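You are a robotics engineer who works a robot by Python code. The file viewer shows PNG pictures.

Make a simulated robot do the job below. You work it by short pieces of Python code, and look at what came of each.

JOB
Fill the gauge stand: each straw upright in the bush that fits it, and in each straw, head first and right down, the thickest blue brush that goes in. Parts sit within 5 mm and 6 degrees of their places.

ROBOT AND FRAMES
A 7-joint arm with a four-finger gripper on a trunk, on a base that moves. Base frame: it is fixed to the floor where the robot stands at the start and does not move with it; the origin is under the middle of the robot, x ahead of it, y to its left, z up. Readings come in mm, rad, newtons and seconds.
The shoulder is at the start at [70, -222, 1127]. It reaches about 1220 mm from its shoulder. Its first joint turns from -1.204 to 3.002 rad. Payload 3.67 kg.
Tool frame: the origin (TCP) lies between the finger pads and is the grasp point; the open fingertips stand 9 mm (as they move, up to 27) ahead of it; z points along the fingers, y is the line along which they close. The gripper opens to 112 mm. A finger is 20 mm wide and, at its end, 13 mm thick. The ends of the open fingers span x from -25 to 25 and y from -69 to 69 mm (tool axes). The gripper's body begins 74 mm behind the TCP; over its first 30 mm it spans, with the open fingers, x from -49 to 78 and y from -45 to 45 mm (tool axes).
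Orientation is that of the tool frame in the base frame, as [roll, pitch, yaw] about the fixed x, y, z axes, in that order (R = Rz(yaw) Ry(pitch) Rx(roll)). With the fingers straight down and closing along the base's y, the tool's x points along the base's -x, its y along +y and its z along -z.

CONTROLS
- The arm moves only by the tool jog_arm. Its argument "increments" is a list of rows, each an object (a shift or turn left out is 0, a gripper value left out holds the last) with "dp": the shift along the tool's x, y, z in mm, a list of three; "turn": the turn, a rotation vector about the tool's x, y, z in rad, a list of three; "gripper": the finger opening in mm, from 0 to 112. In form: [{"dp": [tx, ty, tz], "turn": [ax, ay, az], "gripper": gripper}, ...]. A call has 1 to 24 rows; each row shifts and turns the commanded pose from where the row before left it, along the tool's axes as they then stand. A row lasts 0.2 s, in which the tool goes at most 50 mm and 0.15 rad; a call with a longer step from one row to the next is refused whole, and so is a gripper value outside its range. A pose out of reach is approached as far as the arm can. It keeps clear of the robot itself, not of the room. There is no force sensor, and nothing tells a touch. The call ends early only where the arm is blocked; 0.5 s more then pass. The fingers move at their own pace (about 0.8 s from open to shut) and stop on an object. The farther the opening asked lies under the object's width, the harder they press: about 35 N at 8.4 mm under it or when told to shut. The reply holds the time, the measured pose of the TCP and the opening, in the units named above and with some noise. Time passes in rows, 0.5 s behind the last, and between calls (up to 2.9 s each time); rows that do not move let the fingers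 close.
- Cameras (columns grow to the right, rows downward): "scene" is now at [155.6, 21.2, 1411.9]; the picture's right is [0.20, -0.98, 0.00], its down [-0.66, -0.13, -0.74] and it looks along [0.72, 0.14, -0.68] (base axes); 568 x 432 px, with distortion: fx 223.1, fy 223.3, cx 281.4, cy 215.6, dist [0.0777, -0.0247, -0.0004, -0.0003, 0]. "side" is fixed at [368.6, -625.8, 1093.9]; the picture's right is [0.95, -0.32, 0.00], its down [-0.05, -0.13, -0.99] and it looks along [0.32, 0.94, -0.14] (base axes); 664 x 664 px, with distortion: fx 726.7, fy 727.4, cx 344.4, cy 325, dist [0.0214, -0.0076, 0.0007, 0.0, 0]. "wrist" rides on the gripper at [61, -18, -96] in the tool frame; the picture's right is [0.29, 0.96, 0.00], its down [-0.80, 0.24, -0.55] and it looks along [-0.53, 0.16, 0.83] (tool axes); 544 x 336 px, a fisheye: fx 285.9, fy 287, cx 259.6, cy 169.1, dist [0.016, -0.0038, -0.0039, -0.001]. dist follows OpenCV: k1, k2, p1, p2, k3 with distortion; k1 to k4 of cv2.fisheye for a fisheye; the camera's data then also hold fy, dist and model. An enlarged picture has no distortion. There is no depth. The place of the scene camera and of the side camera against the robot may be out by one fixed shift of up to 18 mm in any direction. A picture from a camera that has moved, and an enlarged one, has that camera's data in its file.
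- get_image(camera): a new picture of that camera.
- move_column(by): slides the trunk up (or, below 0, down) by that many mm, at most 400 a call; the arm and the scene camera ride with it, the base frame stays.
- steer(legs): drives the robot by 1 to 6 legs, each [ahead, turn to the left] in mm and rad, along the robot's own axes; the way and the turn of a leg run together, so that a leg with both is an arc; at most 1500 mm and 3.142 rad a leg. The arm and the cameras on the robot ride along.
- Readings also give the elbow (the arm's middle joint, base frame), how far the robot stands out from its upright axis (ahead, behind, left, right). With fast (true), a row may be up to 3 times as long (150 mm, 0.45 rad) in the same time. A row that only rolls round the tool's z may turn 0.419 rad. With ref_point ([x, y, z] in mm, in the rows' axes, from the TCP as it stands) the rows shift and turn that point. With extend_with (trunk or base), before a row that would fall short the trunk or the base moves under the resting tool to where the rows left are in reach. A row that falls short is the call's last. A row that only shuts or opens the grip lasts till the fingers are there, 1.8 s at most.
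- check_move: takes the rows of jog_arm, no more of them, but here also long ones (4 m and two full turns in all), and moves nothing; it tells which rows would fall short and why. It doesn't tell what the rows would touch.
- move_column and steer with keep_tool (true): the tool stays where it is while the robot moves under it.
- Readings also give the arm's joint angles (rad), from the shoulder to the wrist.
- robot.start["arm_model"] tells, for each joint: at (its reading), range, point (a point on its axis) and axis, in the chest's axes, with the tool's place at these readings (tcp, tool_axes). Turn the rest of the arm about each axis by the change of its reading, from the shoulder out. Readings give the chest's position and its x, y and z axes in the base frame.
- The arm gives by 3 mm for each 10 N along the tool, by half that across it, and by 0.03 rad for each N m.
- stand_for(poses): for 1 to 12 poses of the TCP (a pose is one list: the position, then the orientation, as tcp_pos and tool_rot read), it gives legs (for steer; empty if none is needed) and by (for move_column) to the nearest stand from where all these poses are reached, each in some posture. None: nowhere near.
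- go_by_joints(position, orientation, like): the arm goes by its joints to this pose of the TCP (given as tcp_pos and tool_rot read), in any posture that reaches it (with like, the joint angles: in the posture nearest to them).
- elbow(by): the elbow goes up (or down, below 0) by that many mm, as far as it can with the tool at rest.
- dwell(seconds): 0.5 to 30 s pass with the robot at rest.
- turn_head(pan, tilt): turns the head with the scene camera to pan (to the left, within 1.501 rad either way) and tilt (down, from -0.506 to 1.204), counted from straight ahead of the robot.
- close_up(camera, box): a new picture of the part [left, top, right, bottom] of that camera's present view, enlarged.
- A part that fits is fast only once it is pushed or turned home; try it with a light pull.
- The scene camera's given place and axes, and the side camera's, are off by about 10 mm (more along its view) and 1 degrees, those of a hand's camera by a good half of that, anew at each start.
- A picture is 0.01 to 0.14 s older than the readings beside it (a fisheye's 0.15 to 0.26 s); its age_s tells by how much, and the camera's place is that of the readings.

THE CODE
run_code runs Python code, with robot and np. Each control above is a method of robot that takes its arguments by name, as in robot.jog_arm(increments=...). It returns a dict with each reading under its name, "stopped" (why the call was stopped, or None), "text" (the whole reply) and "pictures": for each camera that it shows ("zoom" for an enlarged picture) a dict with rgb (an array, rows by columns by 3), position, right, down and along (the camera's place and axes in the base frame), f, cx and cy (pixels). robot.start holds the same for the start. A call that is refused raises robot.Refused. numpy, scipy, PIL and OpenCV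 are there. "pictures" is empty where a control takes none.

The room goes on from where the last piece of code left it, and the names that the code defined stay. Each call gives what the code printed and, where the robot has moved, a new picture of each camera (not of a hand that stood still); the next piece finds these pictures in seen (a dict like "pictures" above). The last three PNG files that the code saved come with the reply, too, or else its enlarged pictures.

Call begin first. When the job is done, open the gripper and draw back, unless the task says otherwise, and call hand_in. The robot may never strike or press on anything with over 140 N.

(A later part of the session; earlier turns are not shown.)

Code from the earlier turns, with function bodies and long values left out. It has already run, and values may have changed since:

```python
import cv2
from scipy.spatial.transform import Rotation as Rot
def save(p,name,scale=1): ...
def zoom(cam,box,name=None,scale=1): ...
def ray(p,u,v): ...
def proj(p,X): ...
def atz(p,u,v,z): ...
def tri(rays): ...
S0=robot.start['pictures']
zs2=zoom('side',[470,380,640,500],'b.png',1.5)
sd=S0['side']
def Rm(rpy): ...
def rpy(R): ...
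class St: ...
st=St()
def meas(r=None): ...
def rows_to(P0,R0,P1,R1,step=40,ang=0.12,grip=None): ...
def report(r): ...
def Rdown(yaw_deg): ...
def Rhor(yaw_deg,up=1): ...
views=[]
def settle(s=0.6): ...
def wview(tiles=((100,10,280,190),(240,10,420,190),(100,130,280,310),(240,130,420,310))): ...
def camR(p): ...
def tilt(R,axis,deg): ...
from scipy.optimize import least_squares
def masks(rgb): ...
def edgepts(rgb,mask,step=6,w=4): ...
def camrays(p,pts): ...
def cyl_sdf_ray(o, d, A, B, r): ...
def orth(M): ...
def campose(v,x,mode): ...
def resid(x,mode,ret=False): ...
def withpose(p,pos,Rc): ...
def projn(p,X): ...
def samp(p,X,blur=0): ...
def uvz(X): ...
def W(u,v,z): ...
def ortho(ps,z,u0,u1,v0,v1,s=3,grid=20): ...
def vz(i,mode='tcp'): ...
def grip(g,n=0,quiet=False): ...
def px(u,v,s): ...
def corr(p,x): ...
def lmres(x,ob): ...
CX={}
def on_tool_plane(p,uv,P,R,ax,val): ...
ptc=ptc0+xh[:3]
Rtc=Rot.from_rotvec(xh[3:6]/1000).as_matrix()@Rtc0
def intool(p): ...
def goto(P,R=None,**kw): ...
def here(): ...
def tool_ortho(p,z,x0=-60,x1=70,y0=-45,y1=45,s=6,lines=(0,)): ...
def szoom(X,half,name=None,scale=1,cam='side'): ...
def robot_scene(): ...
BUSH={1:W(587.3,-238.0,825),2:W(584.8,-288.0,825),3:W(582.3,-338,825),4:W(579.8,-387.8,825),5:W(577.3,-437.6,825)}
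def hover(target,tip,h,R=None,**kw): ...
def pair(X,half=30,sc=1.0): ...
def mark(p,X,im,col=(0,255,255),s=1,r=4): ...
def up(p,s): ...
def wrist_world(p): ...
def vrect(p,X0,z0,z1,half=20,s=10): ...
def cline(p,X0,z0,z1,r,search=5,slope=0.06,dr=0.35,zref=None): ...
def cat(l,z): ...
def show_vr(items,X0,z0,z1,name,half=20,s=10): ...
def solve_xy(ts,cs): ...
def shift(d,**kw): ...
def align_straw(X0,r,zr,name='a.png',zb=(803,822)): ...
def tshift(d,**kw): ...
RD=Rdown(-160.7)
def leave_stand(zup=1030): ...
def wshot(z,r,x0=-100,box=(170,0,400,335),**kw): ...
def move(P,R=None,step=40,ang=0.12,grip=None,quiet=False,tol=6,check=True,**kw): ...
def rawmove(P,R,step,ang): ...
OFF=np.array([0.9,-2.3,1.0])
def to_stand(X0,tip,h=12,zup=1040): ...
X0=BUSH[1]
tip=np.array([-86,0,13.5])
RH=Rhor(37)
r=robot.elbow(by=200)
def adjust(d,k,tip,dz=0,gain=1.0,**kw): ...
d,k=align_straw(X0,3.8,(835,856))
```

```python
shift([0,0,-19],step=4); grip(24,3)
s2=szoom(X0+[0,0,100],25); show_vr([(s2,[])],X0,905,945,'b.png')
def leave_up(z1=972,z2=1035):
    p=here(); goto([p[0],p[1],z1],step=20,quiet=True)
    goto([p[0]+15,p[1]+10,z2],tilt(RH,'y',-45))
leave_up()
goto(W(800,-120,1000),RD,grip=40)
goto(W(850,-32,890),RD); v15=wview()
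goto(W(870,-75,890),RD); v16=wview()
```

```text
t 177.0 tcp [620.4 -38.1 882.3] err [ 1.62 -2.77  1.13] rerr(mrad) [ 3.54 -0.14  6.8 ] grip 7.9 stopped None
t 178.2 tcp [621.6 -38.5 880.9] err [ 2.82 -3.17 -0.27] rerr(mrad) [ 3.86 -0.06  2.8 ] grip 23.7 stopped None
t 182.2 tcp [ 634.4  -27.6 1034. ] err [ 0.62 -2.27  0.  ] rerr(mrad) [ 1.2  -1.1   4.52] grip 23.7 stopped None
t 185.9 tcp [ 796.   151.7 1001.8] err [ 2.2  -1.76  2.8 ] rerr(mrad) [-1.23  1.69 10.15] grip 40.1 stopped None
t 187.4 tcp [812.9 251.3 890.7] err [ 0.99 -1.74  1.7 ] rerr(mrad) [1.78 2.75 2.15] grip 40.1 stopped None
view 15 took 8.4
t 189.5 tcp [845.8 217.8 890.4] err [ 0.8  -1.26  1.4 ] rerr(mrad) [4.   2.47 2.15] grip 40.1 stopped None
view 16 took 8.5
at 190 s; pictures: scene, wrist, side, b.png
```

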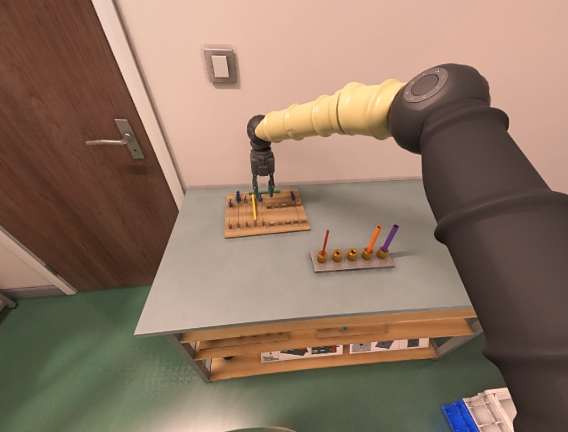

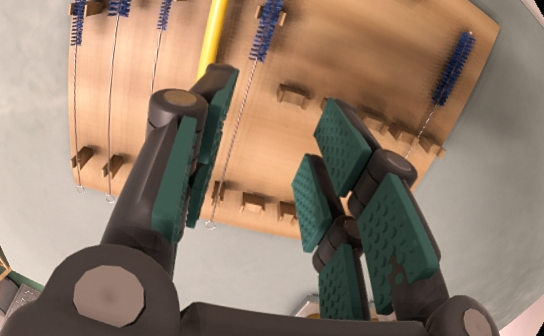

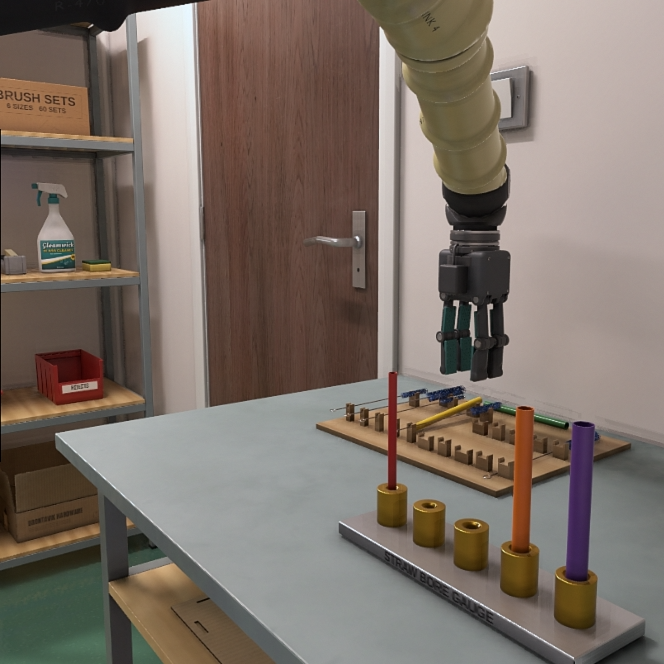

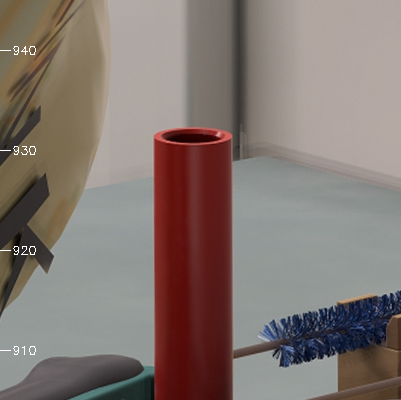

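```python
def vpose(v):
    return v['P']+v['R']@ptc, v['R']@Rtc
def fit_cyl(k,pics,c0,rfix=None,Lfix=140):
    O=[];D=[]
    for p in pics:
        m=masks(p['rgb']).get(k)
        if m is None: continue
        pts=edgepts(p['rgb'],m)
        if len(pts)<10: continue
        d=camrays(p,pts)@camR(p).T; O.append(np.broadcast_to(p['position'],d.shape)); D.append(d)
    O=np.vstack(O);D=np.vstack(D)
    f=lambda c:np.r_[cyl_sdf_ray(O,D,c[:3],c[3:6],rfix or c[6]),(np.linalg.norm(c[:3]-c[3:6])-Lfix)*3]
    c=np.array(c0,float)
    for fs in (1.5,0.4):
        c=least_squares(f,c,loss='cauchy',f_scale=fs,jac=lambda x:np.column_stack([(f(x+0.01*e)-r0)/0.01 for r0 in [f(x)] for e in np.eye(7)])).x
    print(k,uvz(c[:3]),uvz(c[3:6]),c[6],'med',np.median(abs(f(c))).round(2)); return c
wp=[withpose(z,*vpose(views[i])) for i in (0,1,2,3,4,5,6,7,8,9,15,16) for z in views[i]['z']]
cy=fit_cyl('yellow',wp,np.r_[W(801,-34,793),W(939,-31,811),4.5],rfix=4.5)
cg=fit_cyl('green',wp,np.r_[W(972,-154,793.5),W(973,-14,793.5),5.3],rfix=5.3)
def draw_cyl(p,im,A,B,r,s=1,col=(0,255,255)):
    a=(B-A)/np.linalg.norm(B-A); n=np.cross(a,A-p['position']); n/=np.linalg.norm(n); m=np.cross(a,n)
    pts=[A+(B-A)*t+sg*r*n for t in np.linspace(0,1,25) for sg in (-1,1)]+[E+r*(np.cos(t)*n+np.sin(t)*m) for E in (A,B) for t in np.linspace(0,6.28,16)]
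    for X in pts:
        u,v=(projn(p,X)+0.5)*s-0.5
        if abs(u)<5000 and abs(v)<5000: cv2.circle(im,(int(round(u)),int(round(v))),1,col,-1)
p=szoom(W(890,-70,803),110); im=up(p,1.7); draw_cyl(p,im,cy[:3],cy[3:6],4.5,1.7); draw_cyl(p,im,cg[:3],cg[3:6],5.3,1.7); save(im,'a.png')
save(ortho([withpose(z,*vpose(views[15])) for z in views[15]['z']],803,760,990,-110,50,s=4),'b.png')
```

```text
yellow [801.06 -34.42 794.96] [939.14 -30.97 810.15] 4.5 med 0.36
green [ 971.65 -153.41  795.18] [973.49 -13.94 792.87] 5.3 med 0.57
at 190 s; pictures: a.png, b.png
```

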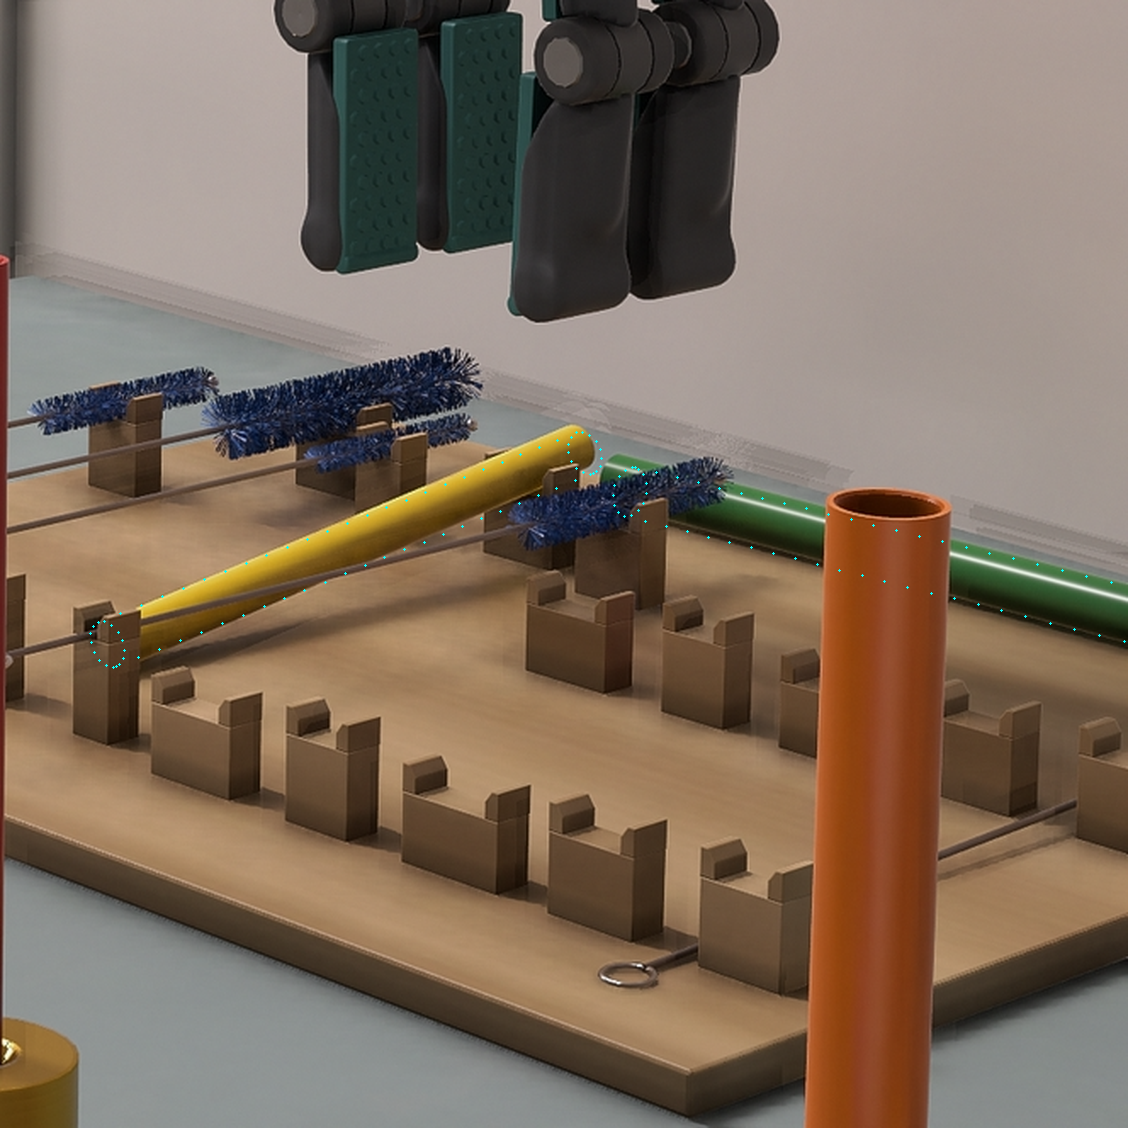

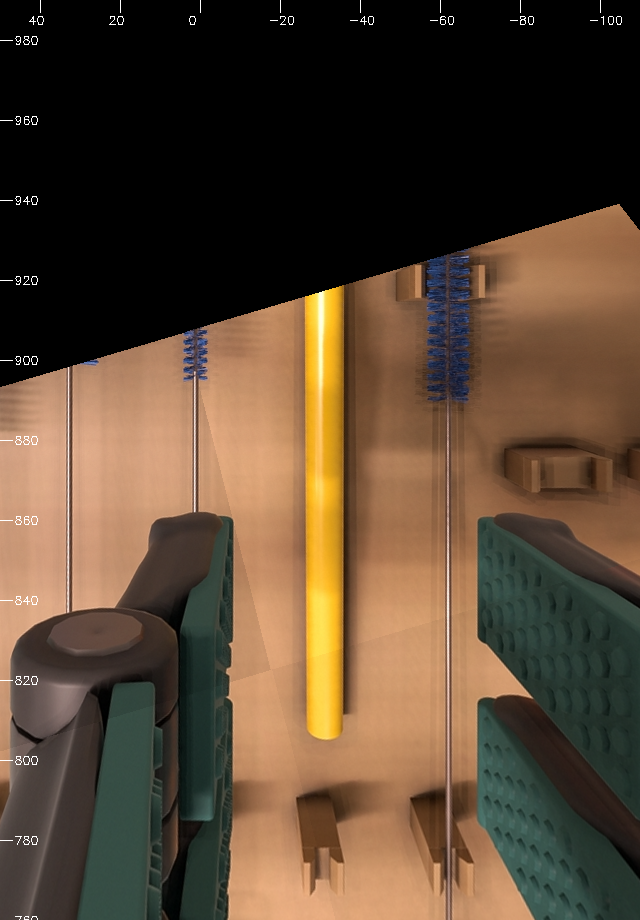

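```python
def Rfrom_x(xdir):
    x=np.array(xdir,float); x/=np.linalg.norm(x); z=np.array([0,0,-1.]); z=z-x*(z@x); z/=np.linalg.norm(z); return np.column_stack([x,np.cross(z,x),z])
A=W(801,-33.5,792.6);B=W(939.8,-31.5,809.7)
Ry=Rfrom_x(B-A); G=A+Ry[:,0]*81
Pg=G-Ry[:,2]*20.8
goto(Pg-Ry[:,2]*60,Ry,grip=17,quiet=True)
goto(Pg-Ry[:,2]*28,Ry,step=15); settle()
save(wshot(19.5+28,4.5),'a.png')
```

```text
t 191.9 tcp [837.5 260.  850.8] err [ 1.46 -1.03  0.86] rerr(mrad) [5.01 2.45 4.43] grip 17.1 stopped None
at 192 s; pictures: scene, wrist, side, a.png
```

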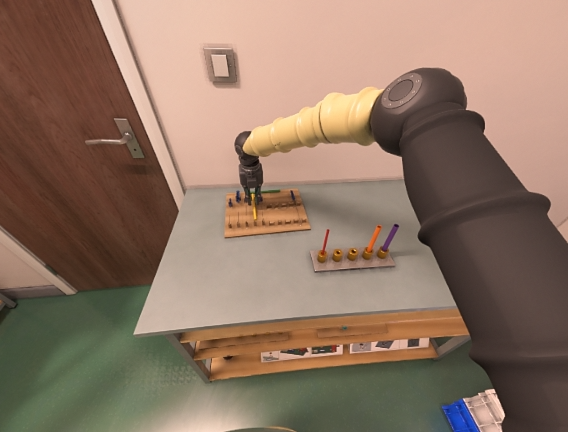

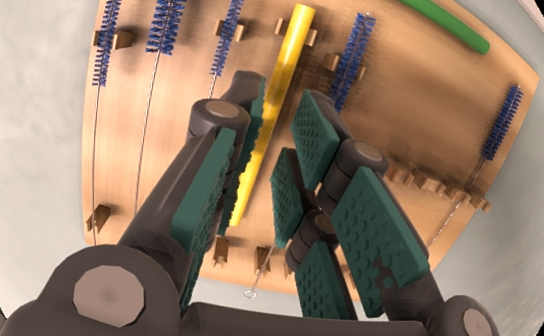

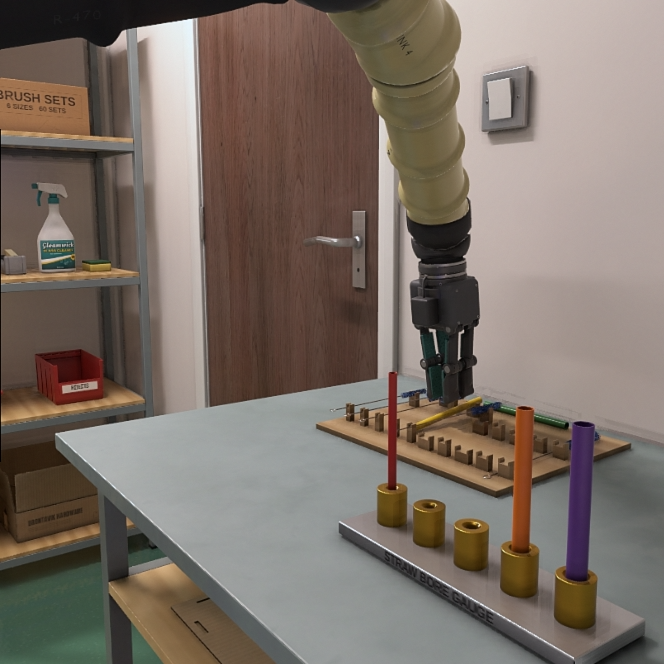

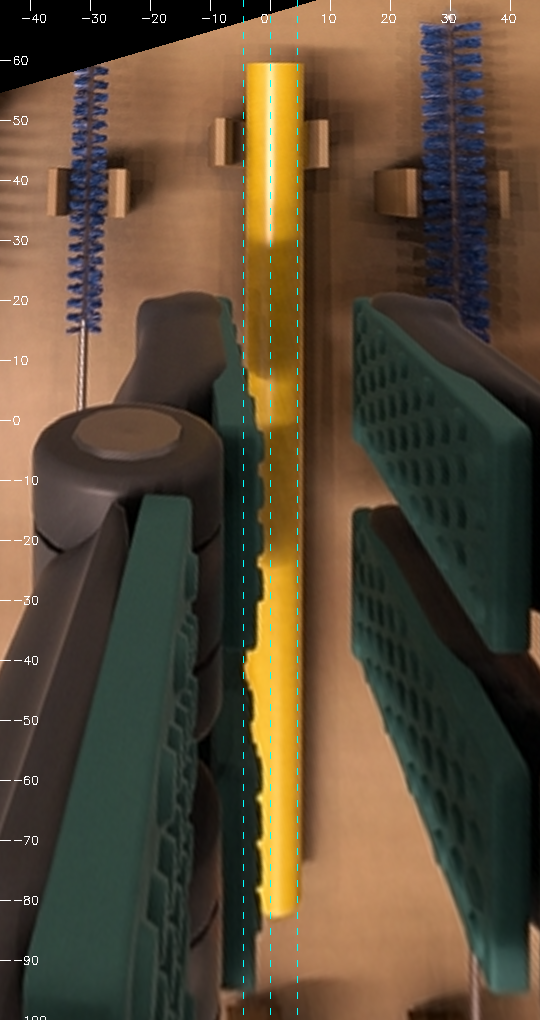

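```python
goto(Pg-Ry[:,2]*10,Ry,step=6,quiet=True)
goto(Pg-Ry[:,2]*0.5,Ry,step=3); settle(0.5)
save(wshot(20,4.7),'a.png')
szoom(G,55,'b.png',1.4)
```

```text
t 194.7 tcp [840.2 259.1 824.4] err [ 1.   -3.09  1.76] rerr(mrad) [5.01 2.45 2.43] grip 17.1 stopped None
at 195 s; pictures: scene, wrist, side, a.png, b.png
```

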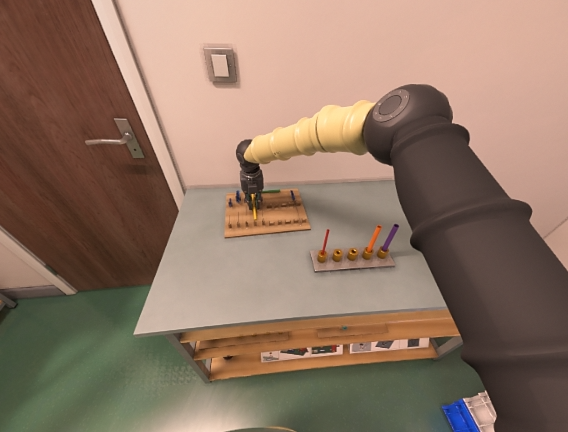

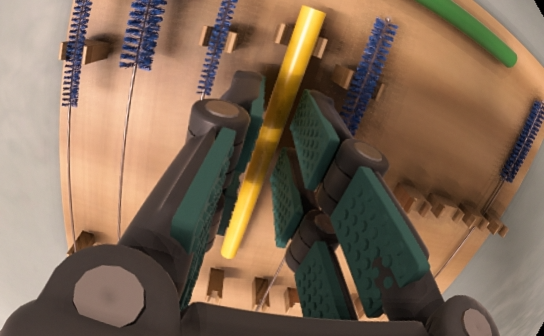

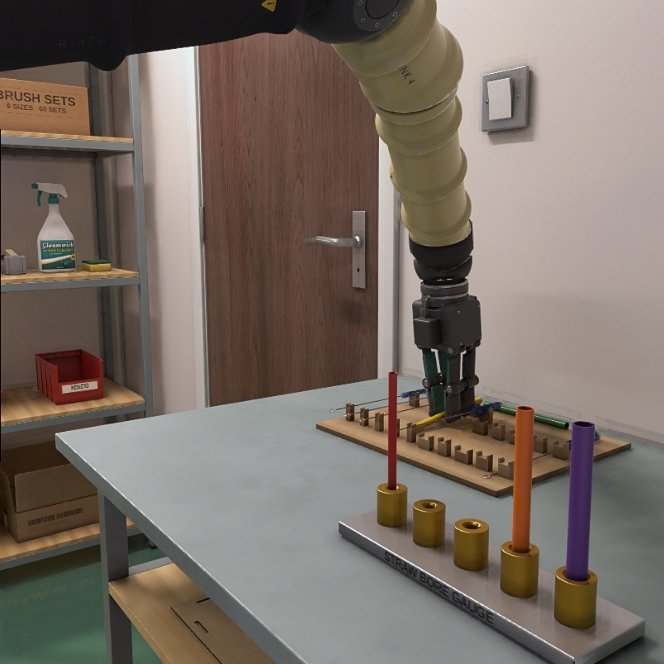

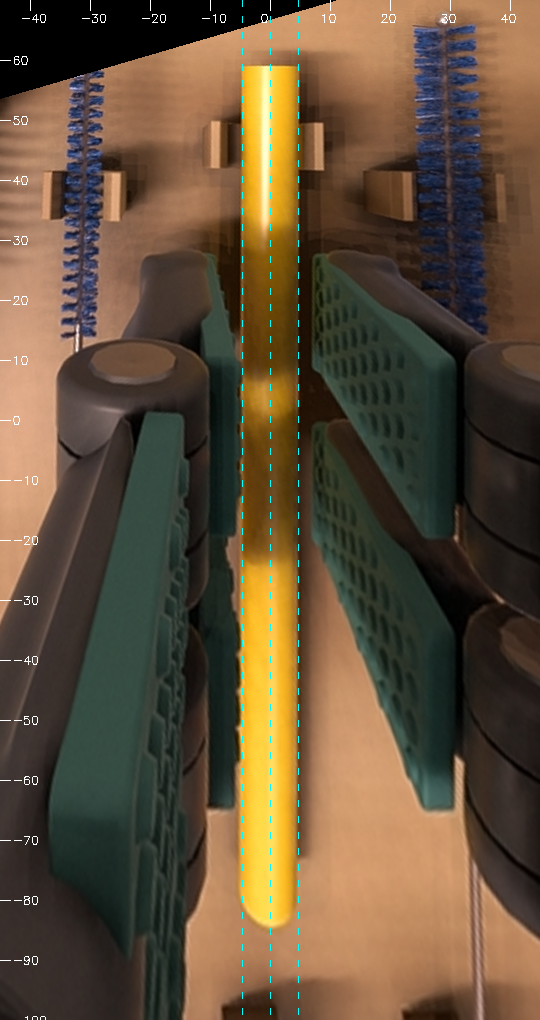

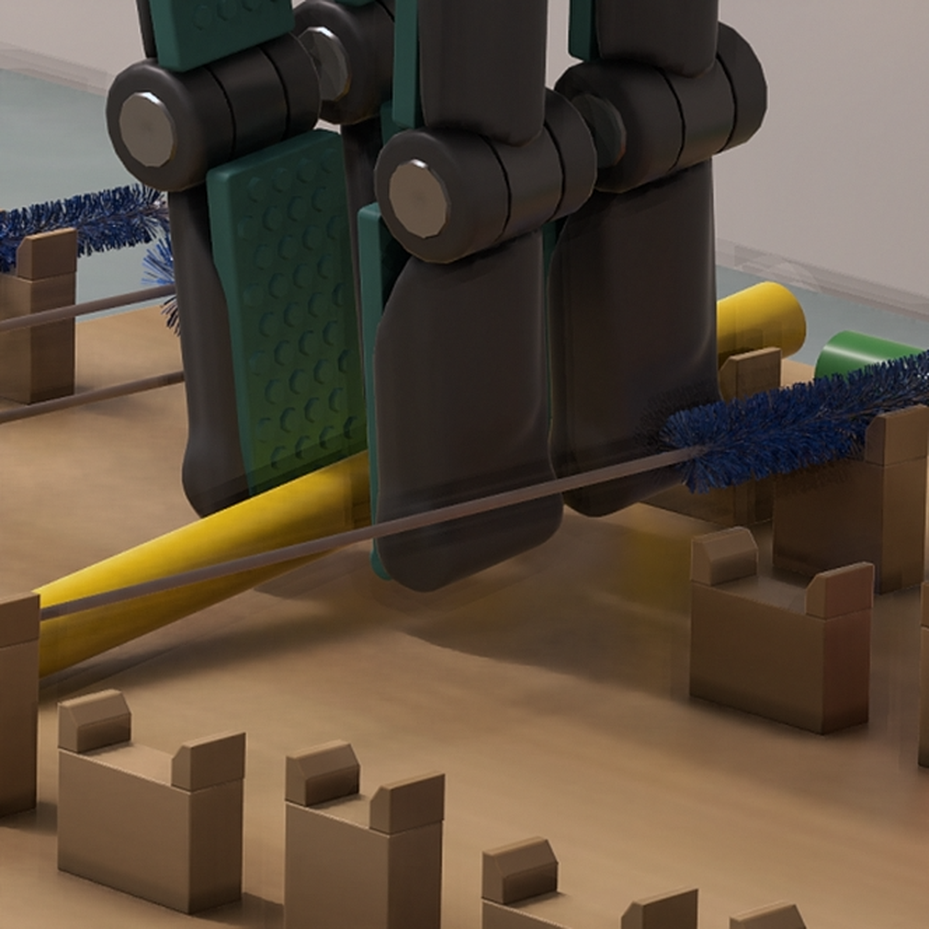

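```python
goto(Pg+Ry[:,2]*1.5,Ry,step=2,quiet=True)
grip(5,2)
goto(Pg+[0,0,30],Ry,step=8,quiet=True)
goto(Pg+[0,0,140],RD,step=30)
save(wshot(18.5,4.7),'b.png')
assert st.last['grip_width']>8
X0=BUSH[2]; tip=np.array([-83,0,18.5]); RH=Rhor(30)
P=X0+[0,0,8]-RH@tip
goto(W(730,-230,1040),tilt(RH,'y',-45))
print(robot.check_move(increments=rows_to(st.P,st.R,np.array([P[0],P[1],1040])-OFF,RH))['text'])
print(st.last['joint angles'],st.last['elbow'])
```

```text
t 196.7 tcp [839.8 260.  821. ] err [ 0.38 -2.27  0.34] rerr(mrad) [5.01 2.45 2.43] grip 9.2 stopped None
t 199.3 tcp [841.  260.2 963.2] err [ 1.75 -2.01  1.05] rerr(mrad) [ 3.11 -1.03  2.15] grip 9.2 stopped None
t 201.4 tcp [ 766.    25.8 1041.4] err [ 1.91 -0.7   2.4 ] rerr(mrad) [-1.68  0.64  6.28] grip 9.2 stopped None
every row is in reach
[2.48, 0.284, 0.602, 2.03, 1.054, 0.328, 1.599] [404.9, -346.9, 1502.9]
at 201 s; pictures: scene, wrist, side, b.png
```

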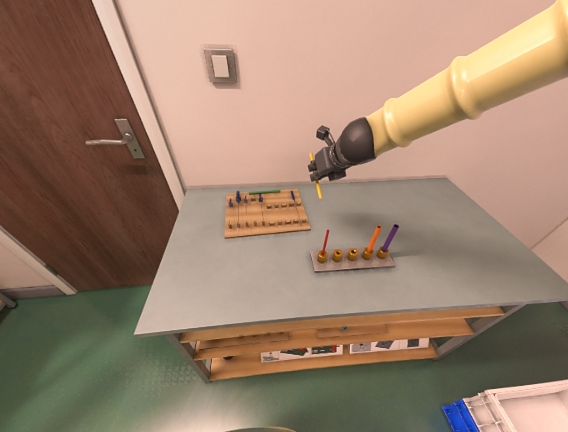

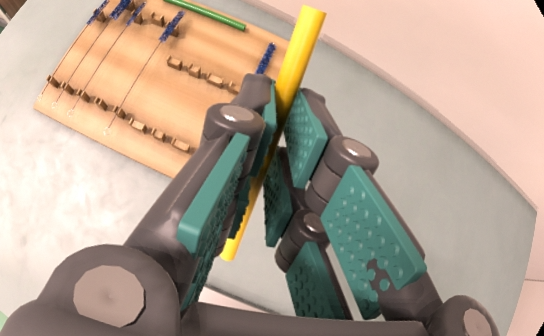

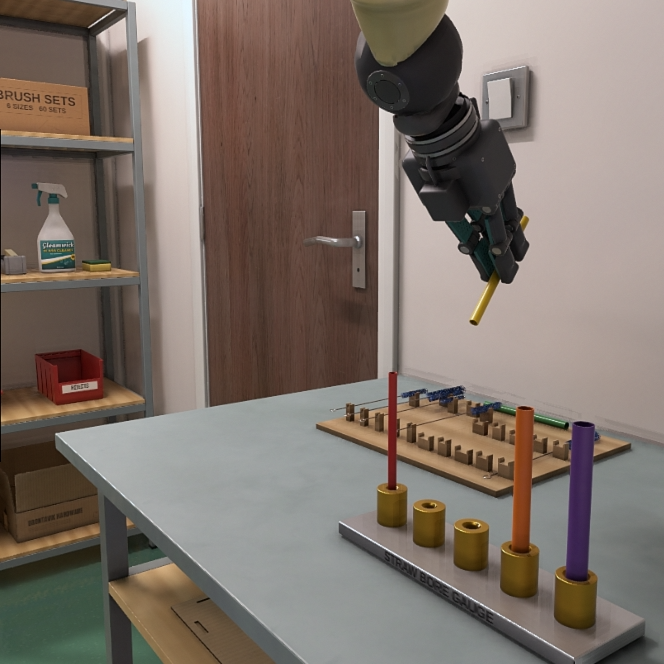

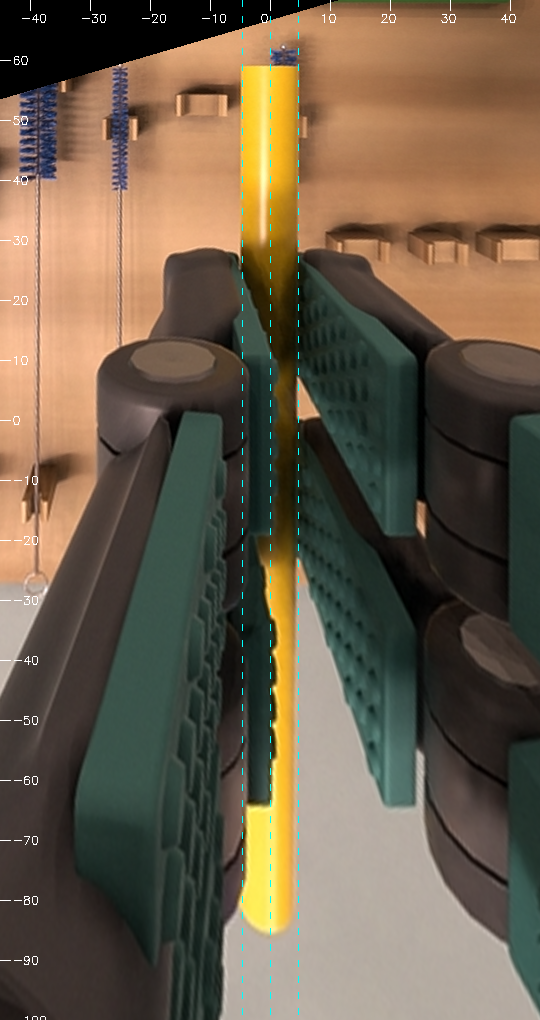

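```python
goto([P[0],P[1],1040],RH)
goto(P+[0,0,25],RH,step=25,quiet=True)
goto(P,RH,step=10)
d,k=align_straw(X0,4.65,(838,858))
print(st.last['joint angles'],st.last['elbow'])
```

```text
NOTE ['out of reach, approached as far as the arm can: row 7 (row 7: joint 4 at its end (1 is at the shoulder); short by 4.0 mm and 0.017 rad)']
t 203.3 tcp [ 634.5  -86.3 1039. ] err [ 5.04 -2.18  0.  ] rerr(mrad) [-2.75 15.56  1.99] grip 9.2 stopped None
t 205.6 tcp [633.5 -86.  914. ] err [ 4.04 -1.88 -1.  ] rerr(mrad) [-1.68 14.7   1.99] grip 9.2 stopped None
straw 0.4 lean 0.0 r 4.5 bush -0.1 13.8
straw -1.53 lean -0.014 r 4.6 bush 0.23 13.85
offset [1.27 1.49 0.  ] lean mrad [ 6.25 12.99  0.  ]
[1.728, 0.915, 0.826, 2.417, -0.672, 1.101, 2.103] [409.4, -617.7, 1147.8]
at 206 s; pictures: scene, wrist, side, a.png
```

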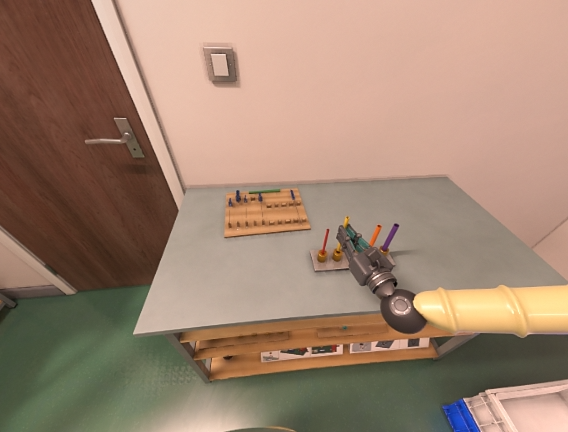

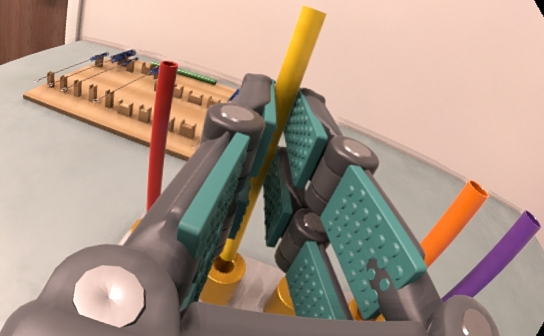

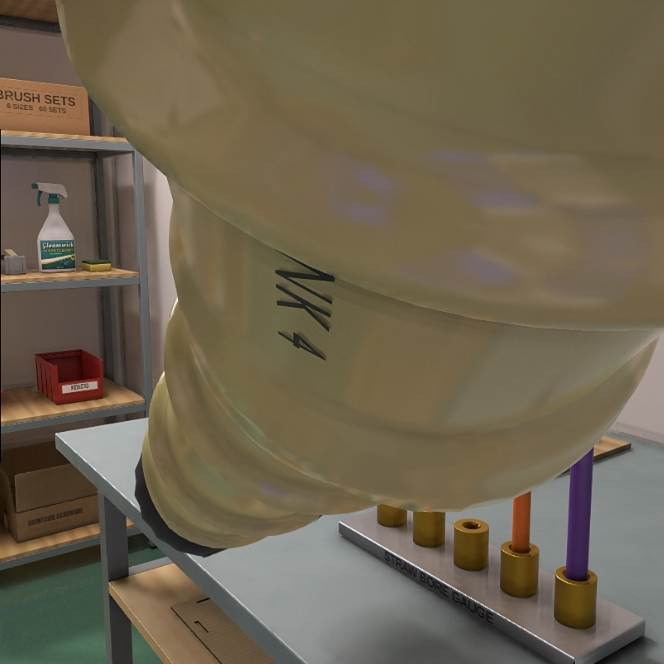

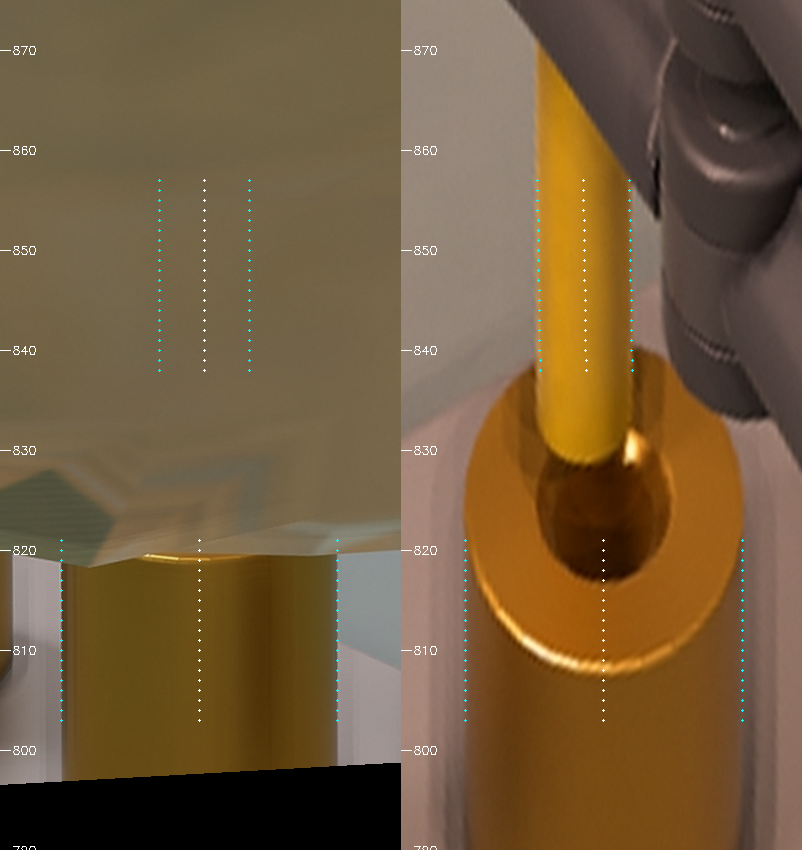

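```python
def resync():
    Pm,Rm2=meas(); st.P=Pm-OFF; st.R=Rm2.copy()
resync()
hover(X0,tip,18,step=6,ang=0.02)
r=robot.elbow(by=170); st.last=r; print(r['elbow'],r['joint angles']); report(r)
hover(X0,tip,8,step=5)
d,k=align_straw(X0,4.65,(838,858))
```

```text
t 207.0 tcp [629.8 -86.8 927.1] err [ 0.34 -2.68  2.1 ] rerr(mrad) [ 2.24 -1.68  0.99] grip 9.2 stopped None
[480.8, -472.1, 1321.6] [2.101, 0.525, 0.354, 2.435, -0.663, 1.421, 2.51]
t 209.0 tcp [630.  -86.6 927.5] err [ 0.54 -2.48  2.5 ] rerr(mrad) [-4.59 -5.01  4.81] grip 9.2 stopped None
t 209.6 tcp [630.6 -87.6 918.2] err [ 1.14 -3.48  3.2 ] rerr(mrad) [-4.78 -4.83  4.81] grip 9.2 stopped None
straw 0.88 lean 0.0 r 4.65 bush -0.1 13.8
straw -0.26 lean 0.0 r 4.75 bush 0.29 13.85
offset [1.23 0.3  0.  ] lean mrad [ 0. -0.  0.]
at 210 s; pictures: scene, wrist, side, a.png
```

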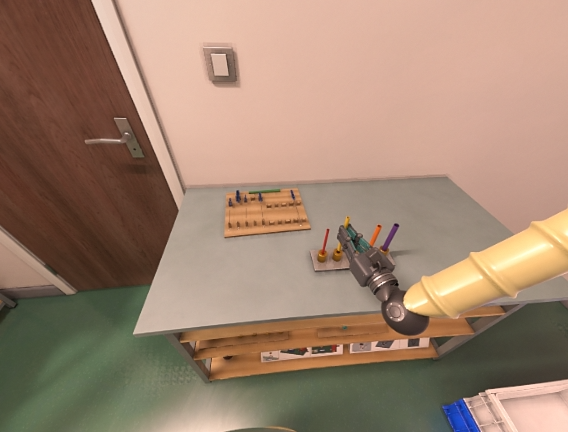

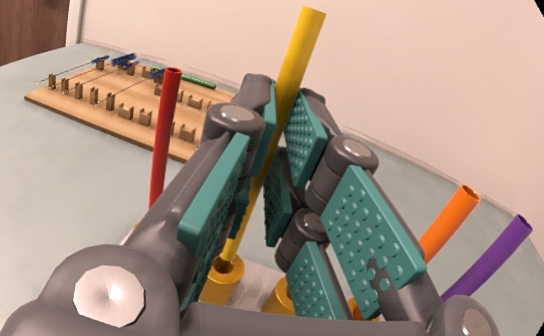

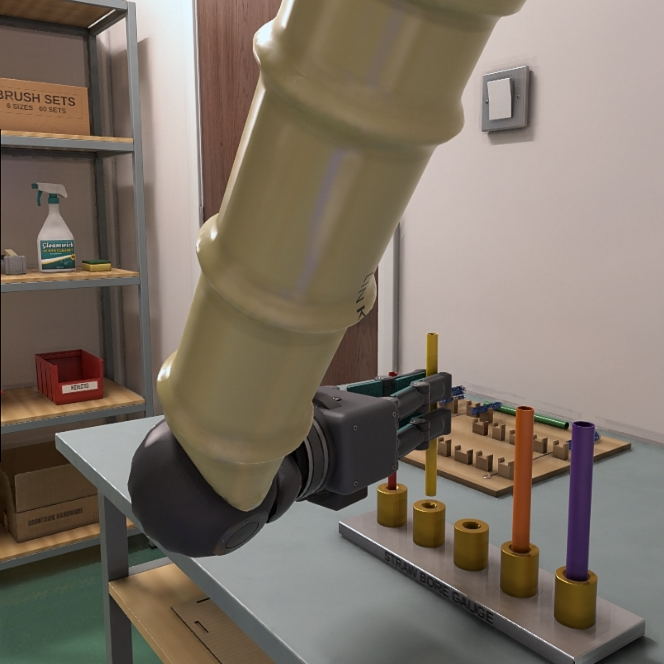

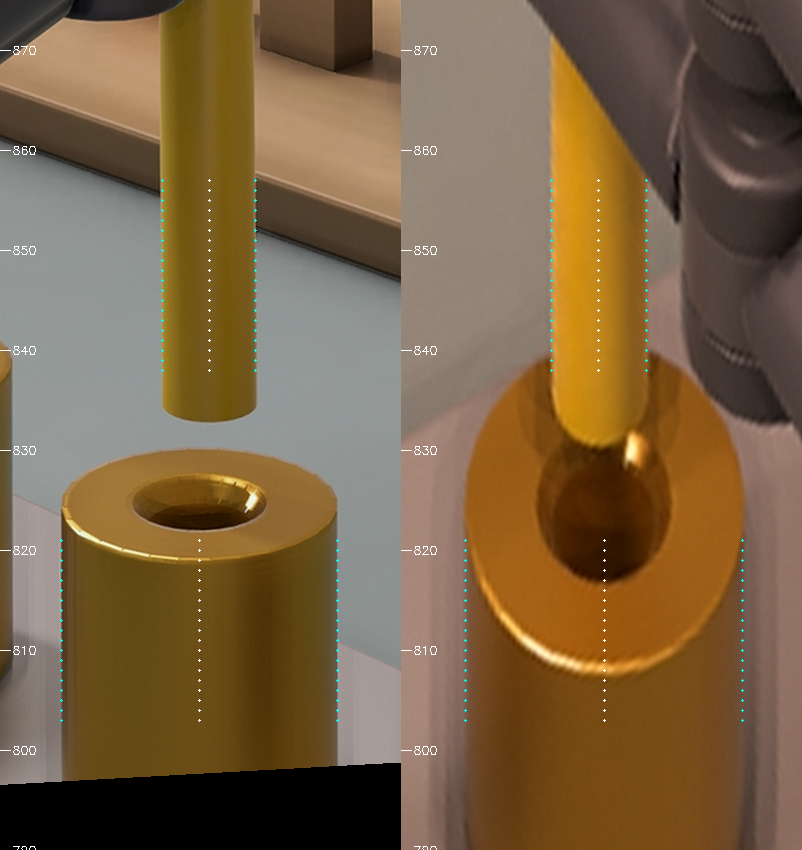

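```python
adjust(d,k*0,tip,dz=-5,gain=0.9)
d,k=align_straw(X0,4.65,(835,856))
if np.linalg.norm(d)<1.2:
    shift([-d[0]*0.6,-d[1]*0.6,-15],step=3); settle(0.5)
    save(wshot(18.5,4.7),'b.png')
```

```text
t 210.9 tcp [629.  -87.  912.8] err [ 0.65 -2.61  2.8 ] rerr(mrad) [-5.69 -5.32  4.81] grip 9.2 stopped None
straw 0.22 lean 0.0 r 4.65 bush -0.1 13.8
straw 0.27 lean -0.01 r 4.8 bush 0.17 13.8
offset [ 0.27 -0.19  0.  ] lean mrad [4.46 9.28 0.  ]
t 212.9 tcp [629.9 -88.  896.9] err [ 1.71 -3.72  1.9 ] rerr(mrad) [-2.13 -1.81  6.81] grip 9.2 stopped None
at 213 s; pictures: scene, wrist, side, a.png, b.png
```

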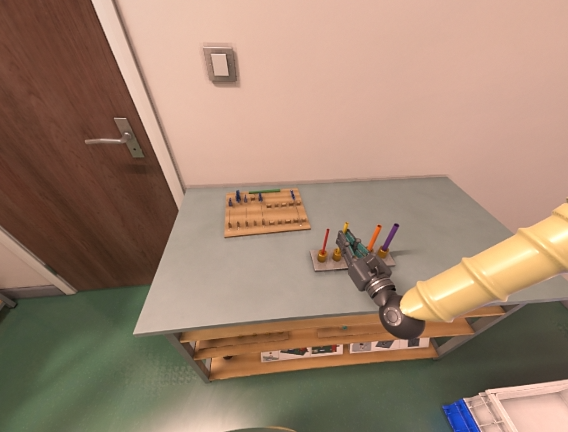

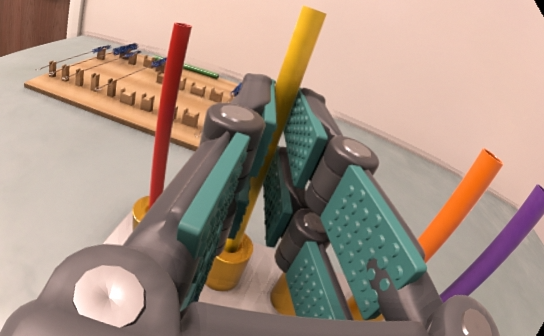

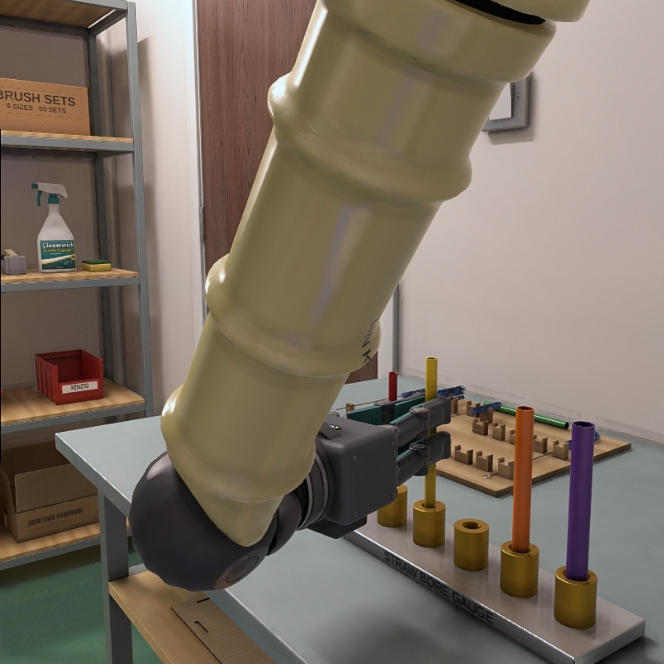

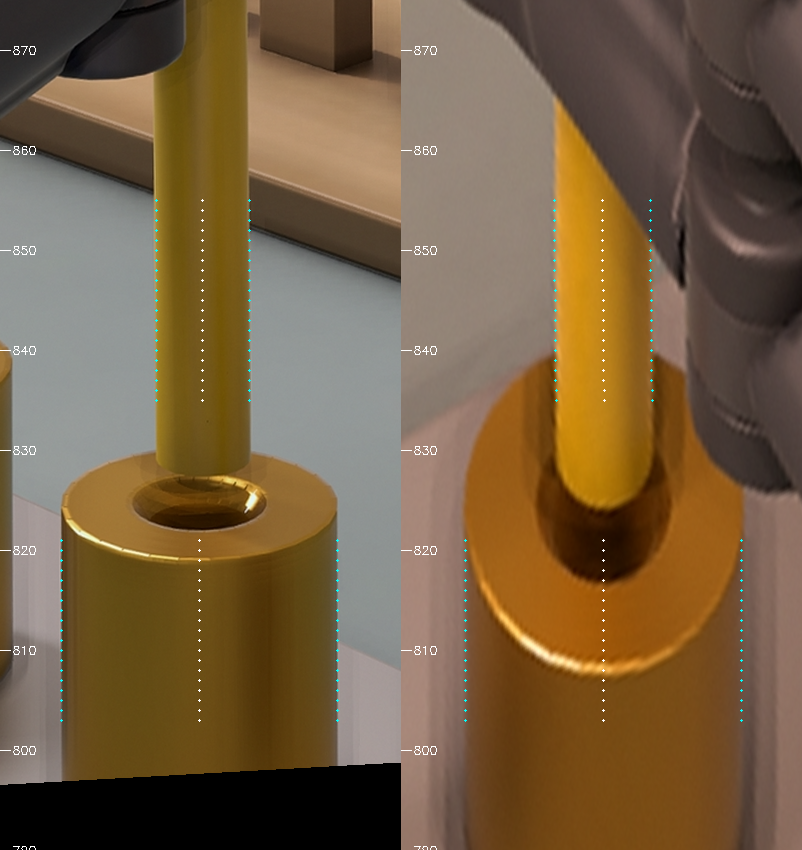

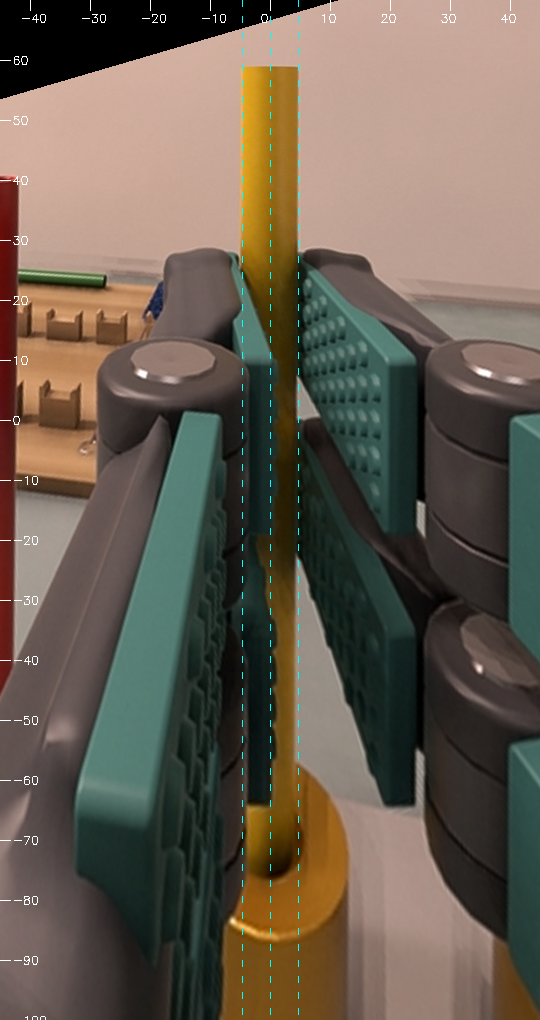

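```python
shift([0,0,-18],step=4); grip(24,3)
s2=szoom(X0+[0,0,100],25); show_vr([(s2,[])],X0,905,945,'b.png')
leave_up()
RG=Rdown(-250.7)
goto(W(800,-150,1000),RD,grip=40)
goto(W(900,-98,920),RG); v17=wview(tiles=((100,10,280,190),(240,10,420,190),(100,130,280,310),(0,0,200,200)))
print(st.last['joint angles'])
qs=corr(sd,CX['side']);qc=corr(S0['scene'],CX['scene'])
print('switch',uvz(tri([ray(qs,506,99),ray(corr(seen['scene'],CX['scene']),220,67)])[0]))
save(ortho([corr(zs2,CX['side'])],781,900,1100,-300,50,s=3),'a.png')
save(ortho(vz(1)+vz(7),781,900,1100,-300,50,s=3),'c.png')
```

```text
t 214.7 tcp [630.  -86.9 880.5] err [ 1.81 -2.62  3.5 ] rerr(mrad) [-4.21 -3.99  5.81] grip 9.2 stopped None
t 215.9 tcp [629.3 -87.2 879.4] err [ 1.11 -2.92  2.4 ] rerr(mrad) [-4.3  -3.89  4.81] grip 24.1 stopped None
t 219.2 tcp [ 643.8  -75.7 1036.2] err [ 0.61 -1.42  2.2 ] rerr(mrad) [ 1.17 -1.17  7.82] grip 24.1 stopped None
t 222.7 tcp [ 804.4  124.7 1002.1] err [ 0.68 -0.44  3.1 ] rerr(mrad) [-4.05  0.69  6.16] grip 40.0 stopped None
t 226.1 tcp [881.3 206.2 920.5] err [ 0.39 -1.07  1.5 ] rerr(mrad) [-0.63 -7.22  4.96] grip 40.0 stopped None
view 17 took 7.3
[1.951, -0.161, 0.81, 0.988, 2.388, 1.192, 2.058]
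switch [1044.37   31.1  1240.42]
at 227 s; pictures: scene, wrist, side, b.png, a.png, c.png
```

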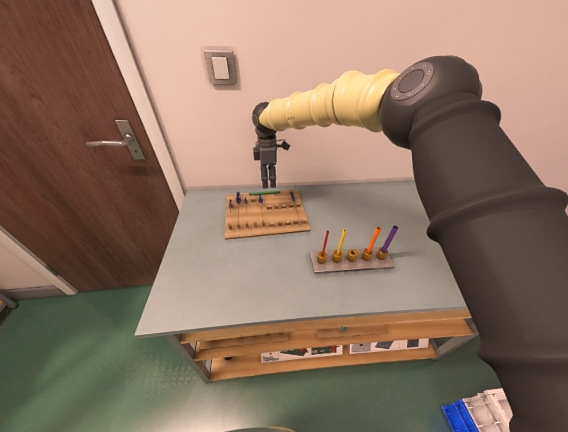

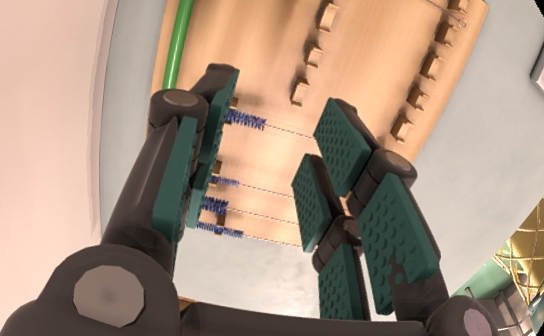

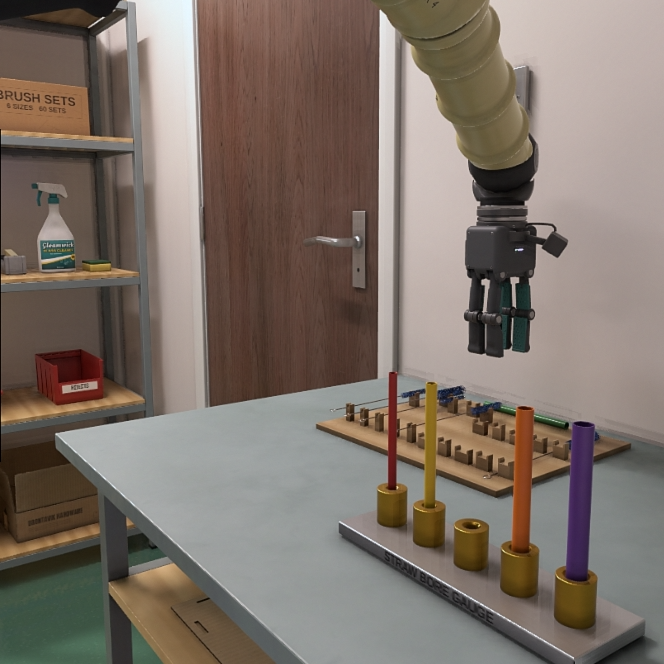

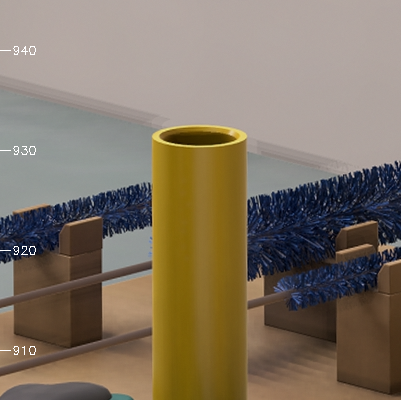

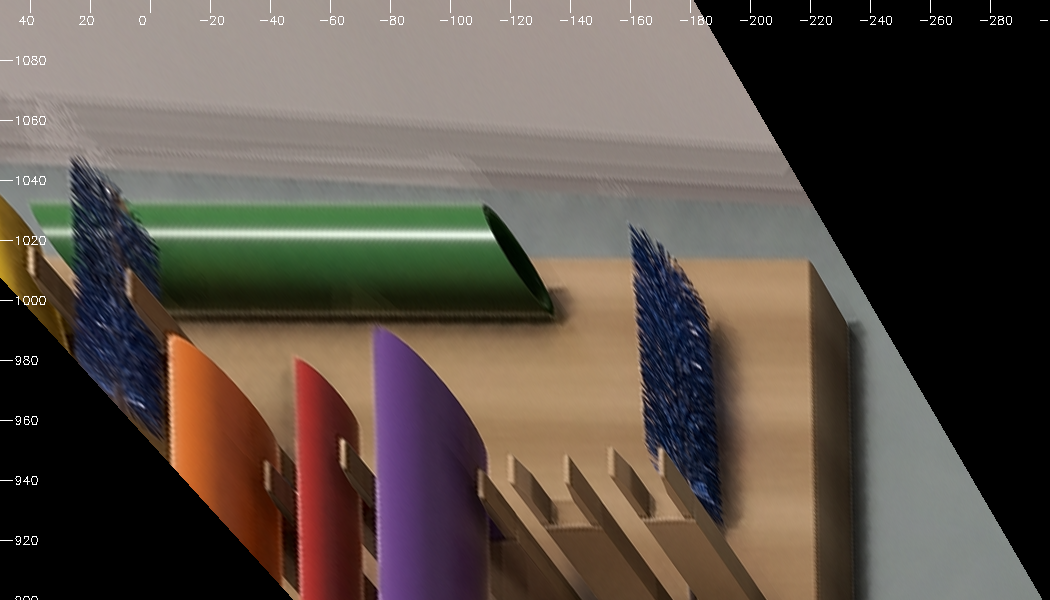

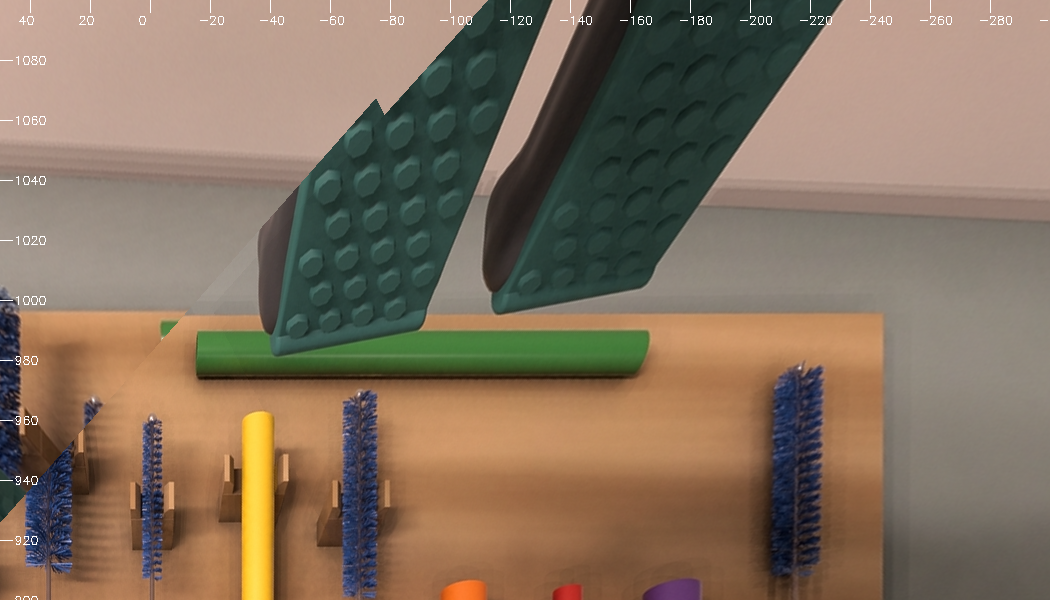

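```python
goto(W(945,-98,875),RG,step=20,grip=22)
goto(W(971.5,-98,850),RG,step=6); settle()
print(st.last['joint angles'],st.last['chest position'])
save(wshot(850-794.5,5.4),'a.png')
zoom('side',[440,150,640,350],'b.png',1.2)
```

```text
t 228.0 tcp [923.8 222.4 876.5] err [0.42 0.26 2.5 ] rerr(mrad) [-3.24 -2.83  5.95] grip 22.2 stopped None
t 229.8 tcp [948.6 229.2 850.4] err [ 0.21 -1.7   1.4 ] rerr(mrad) [-2.57 -4.72  5.95] grip 22.2 stopped None
[1.698, -0.305, 0.813, 0.501, 2.339, 1.332, 1.89] [0.2, -1.7, 1125.1]
at 230 s; pictures: scene, wrist, side, a.png, b.png
```

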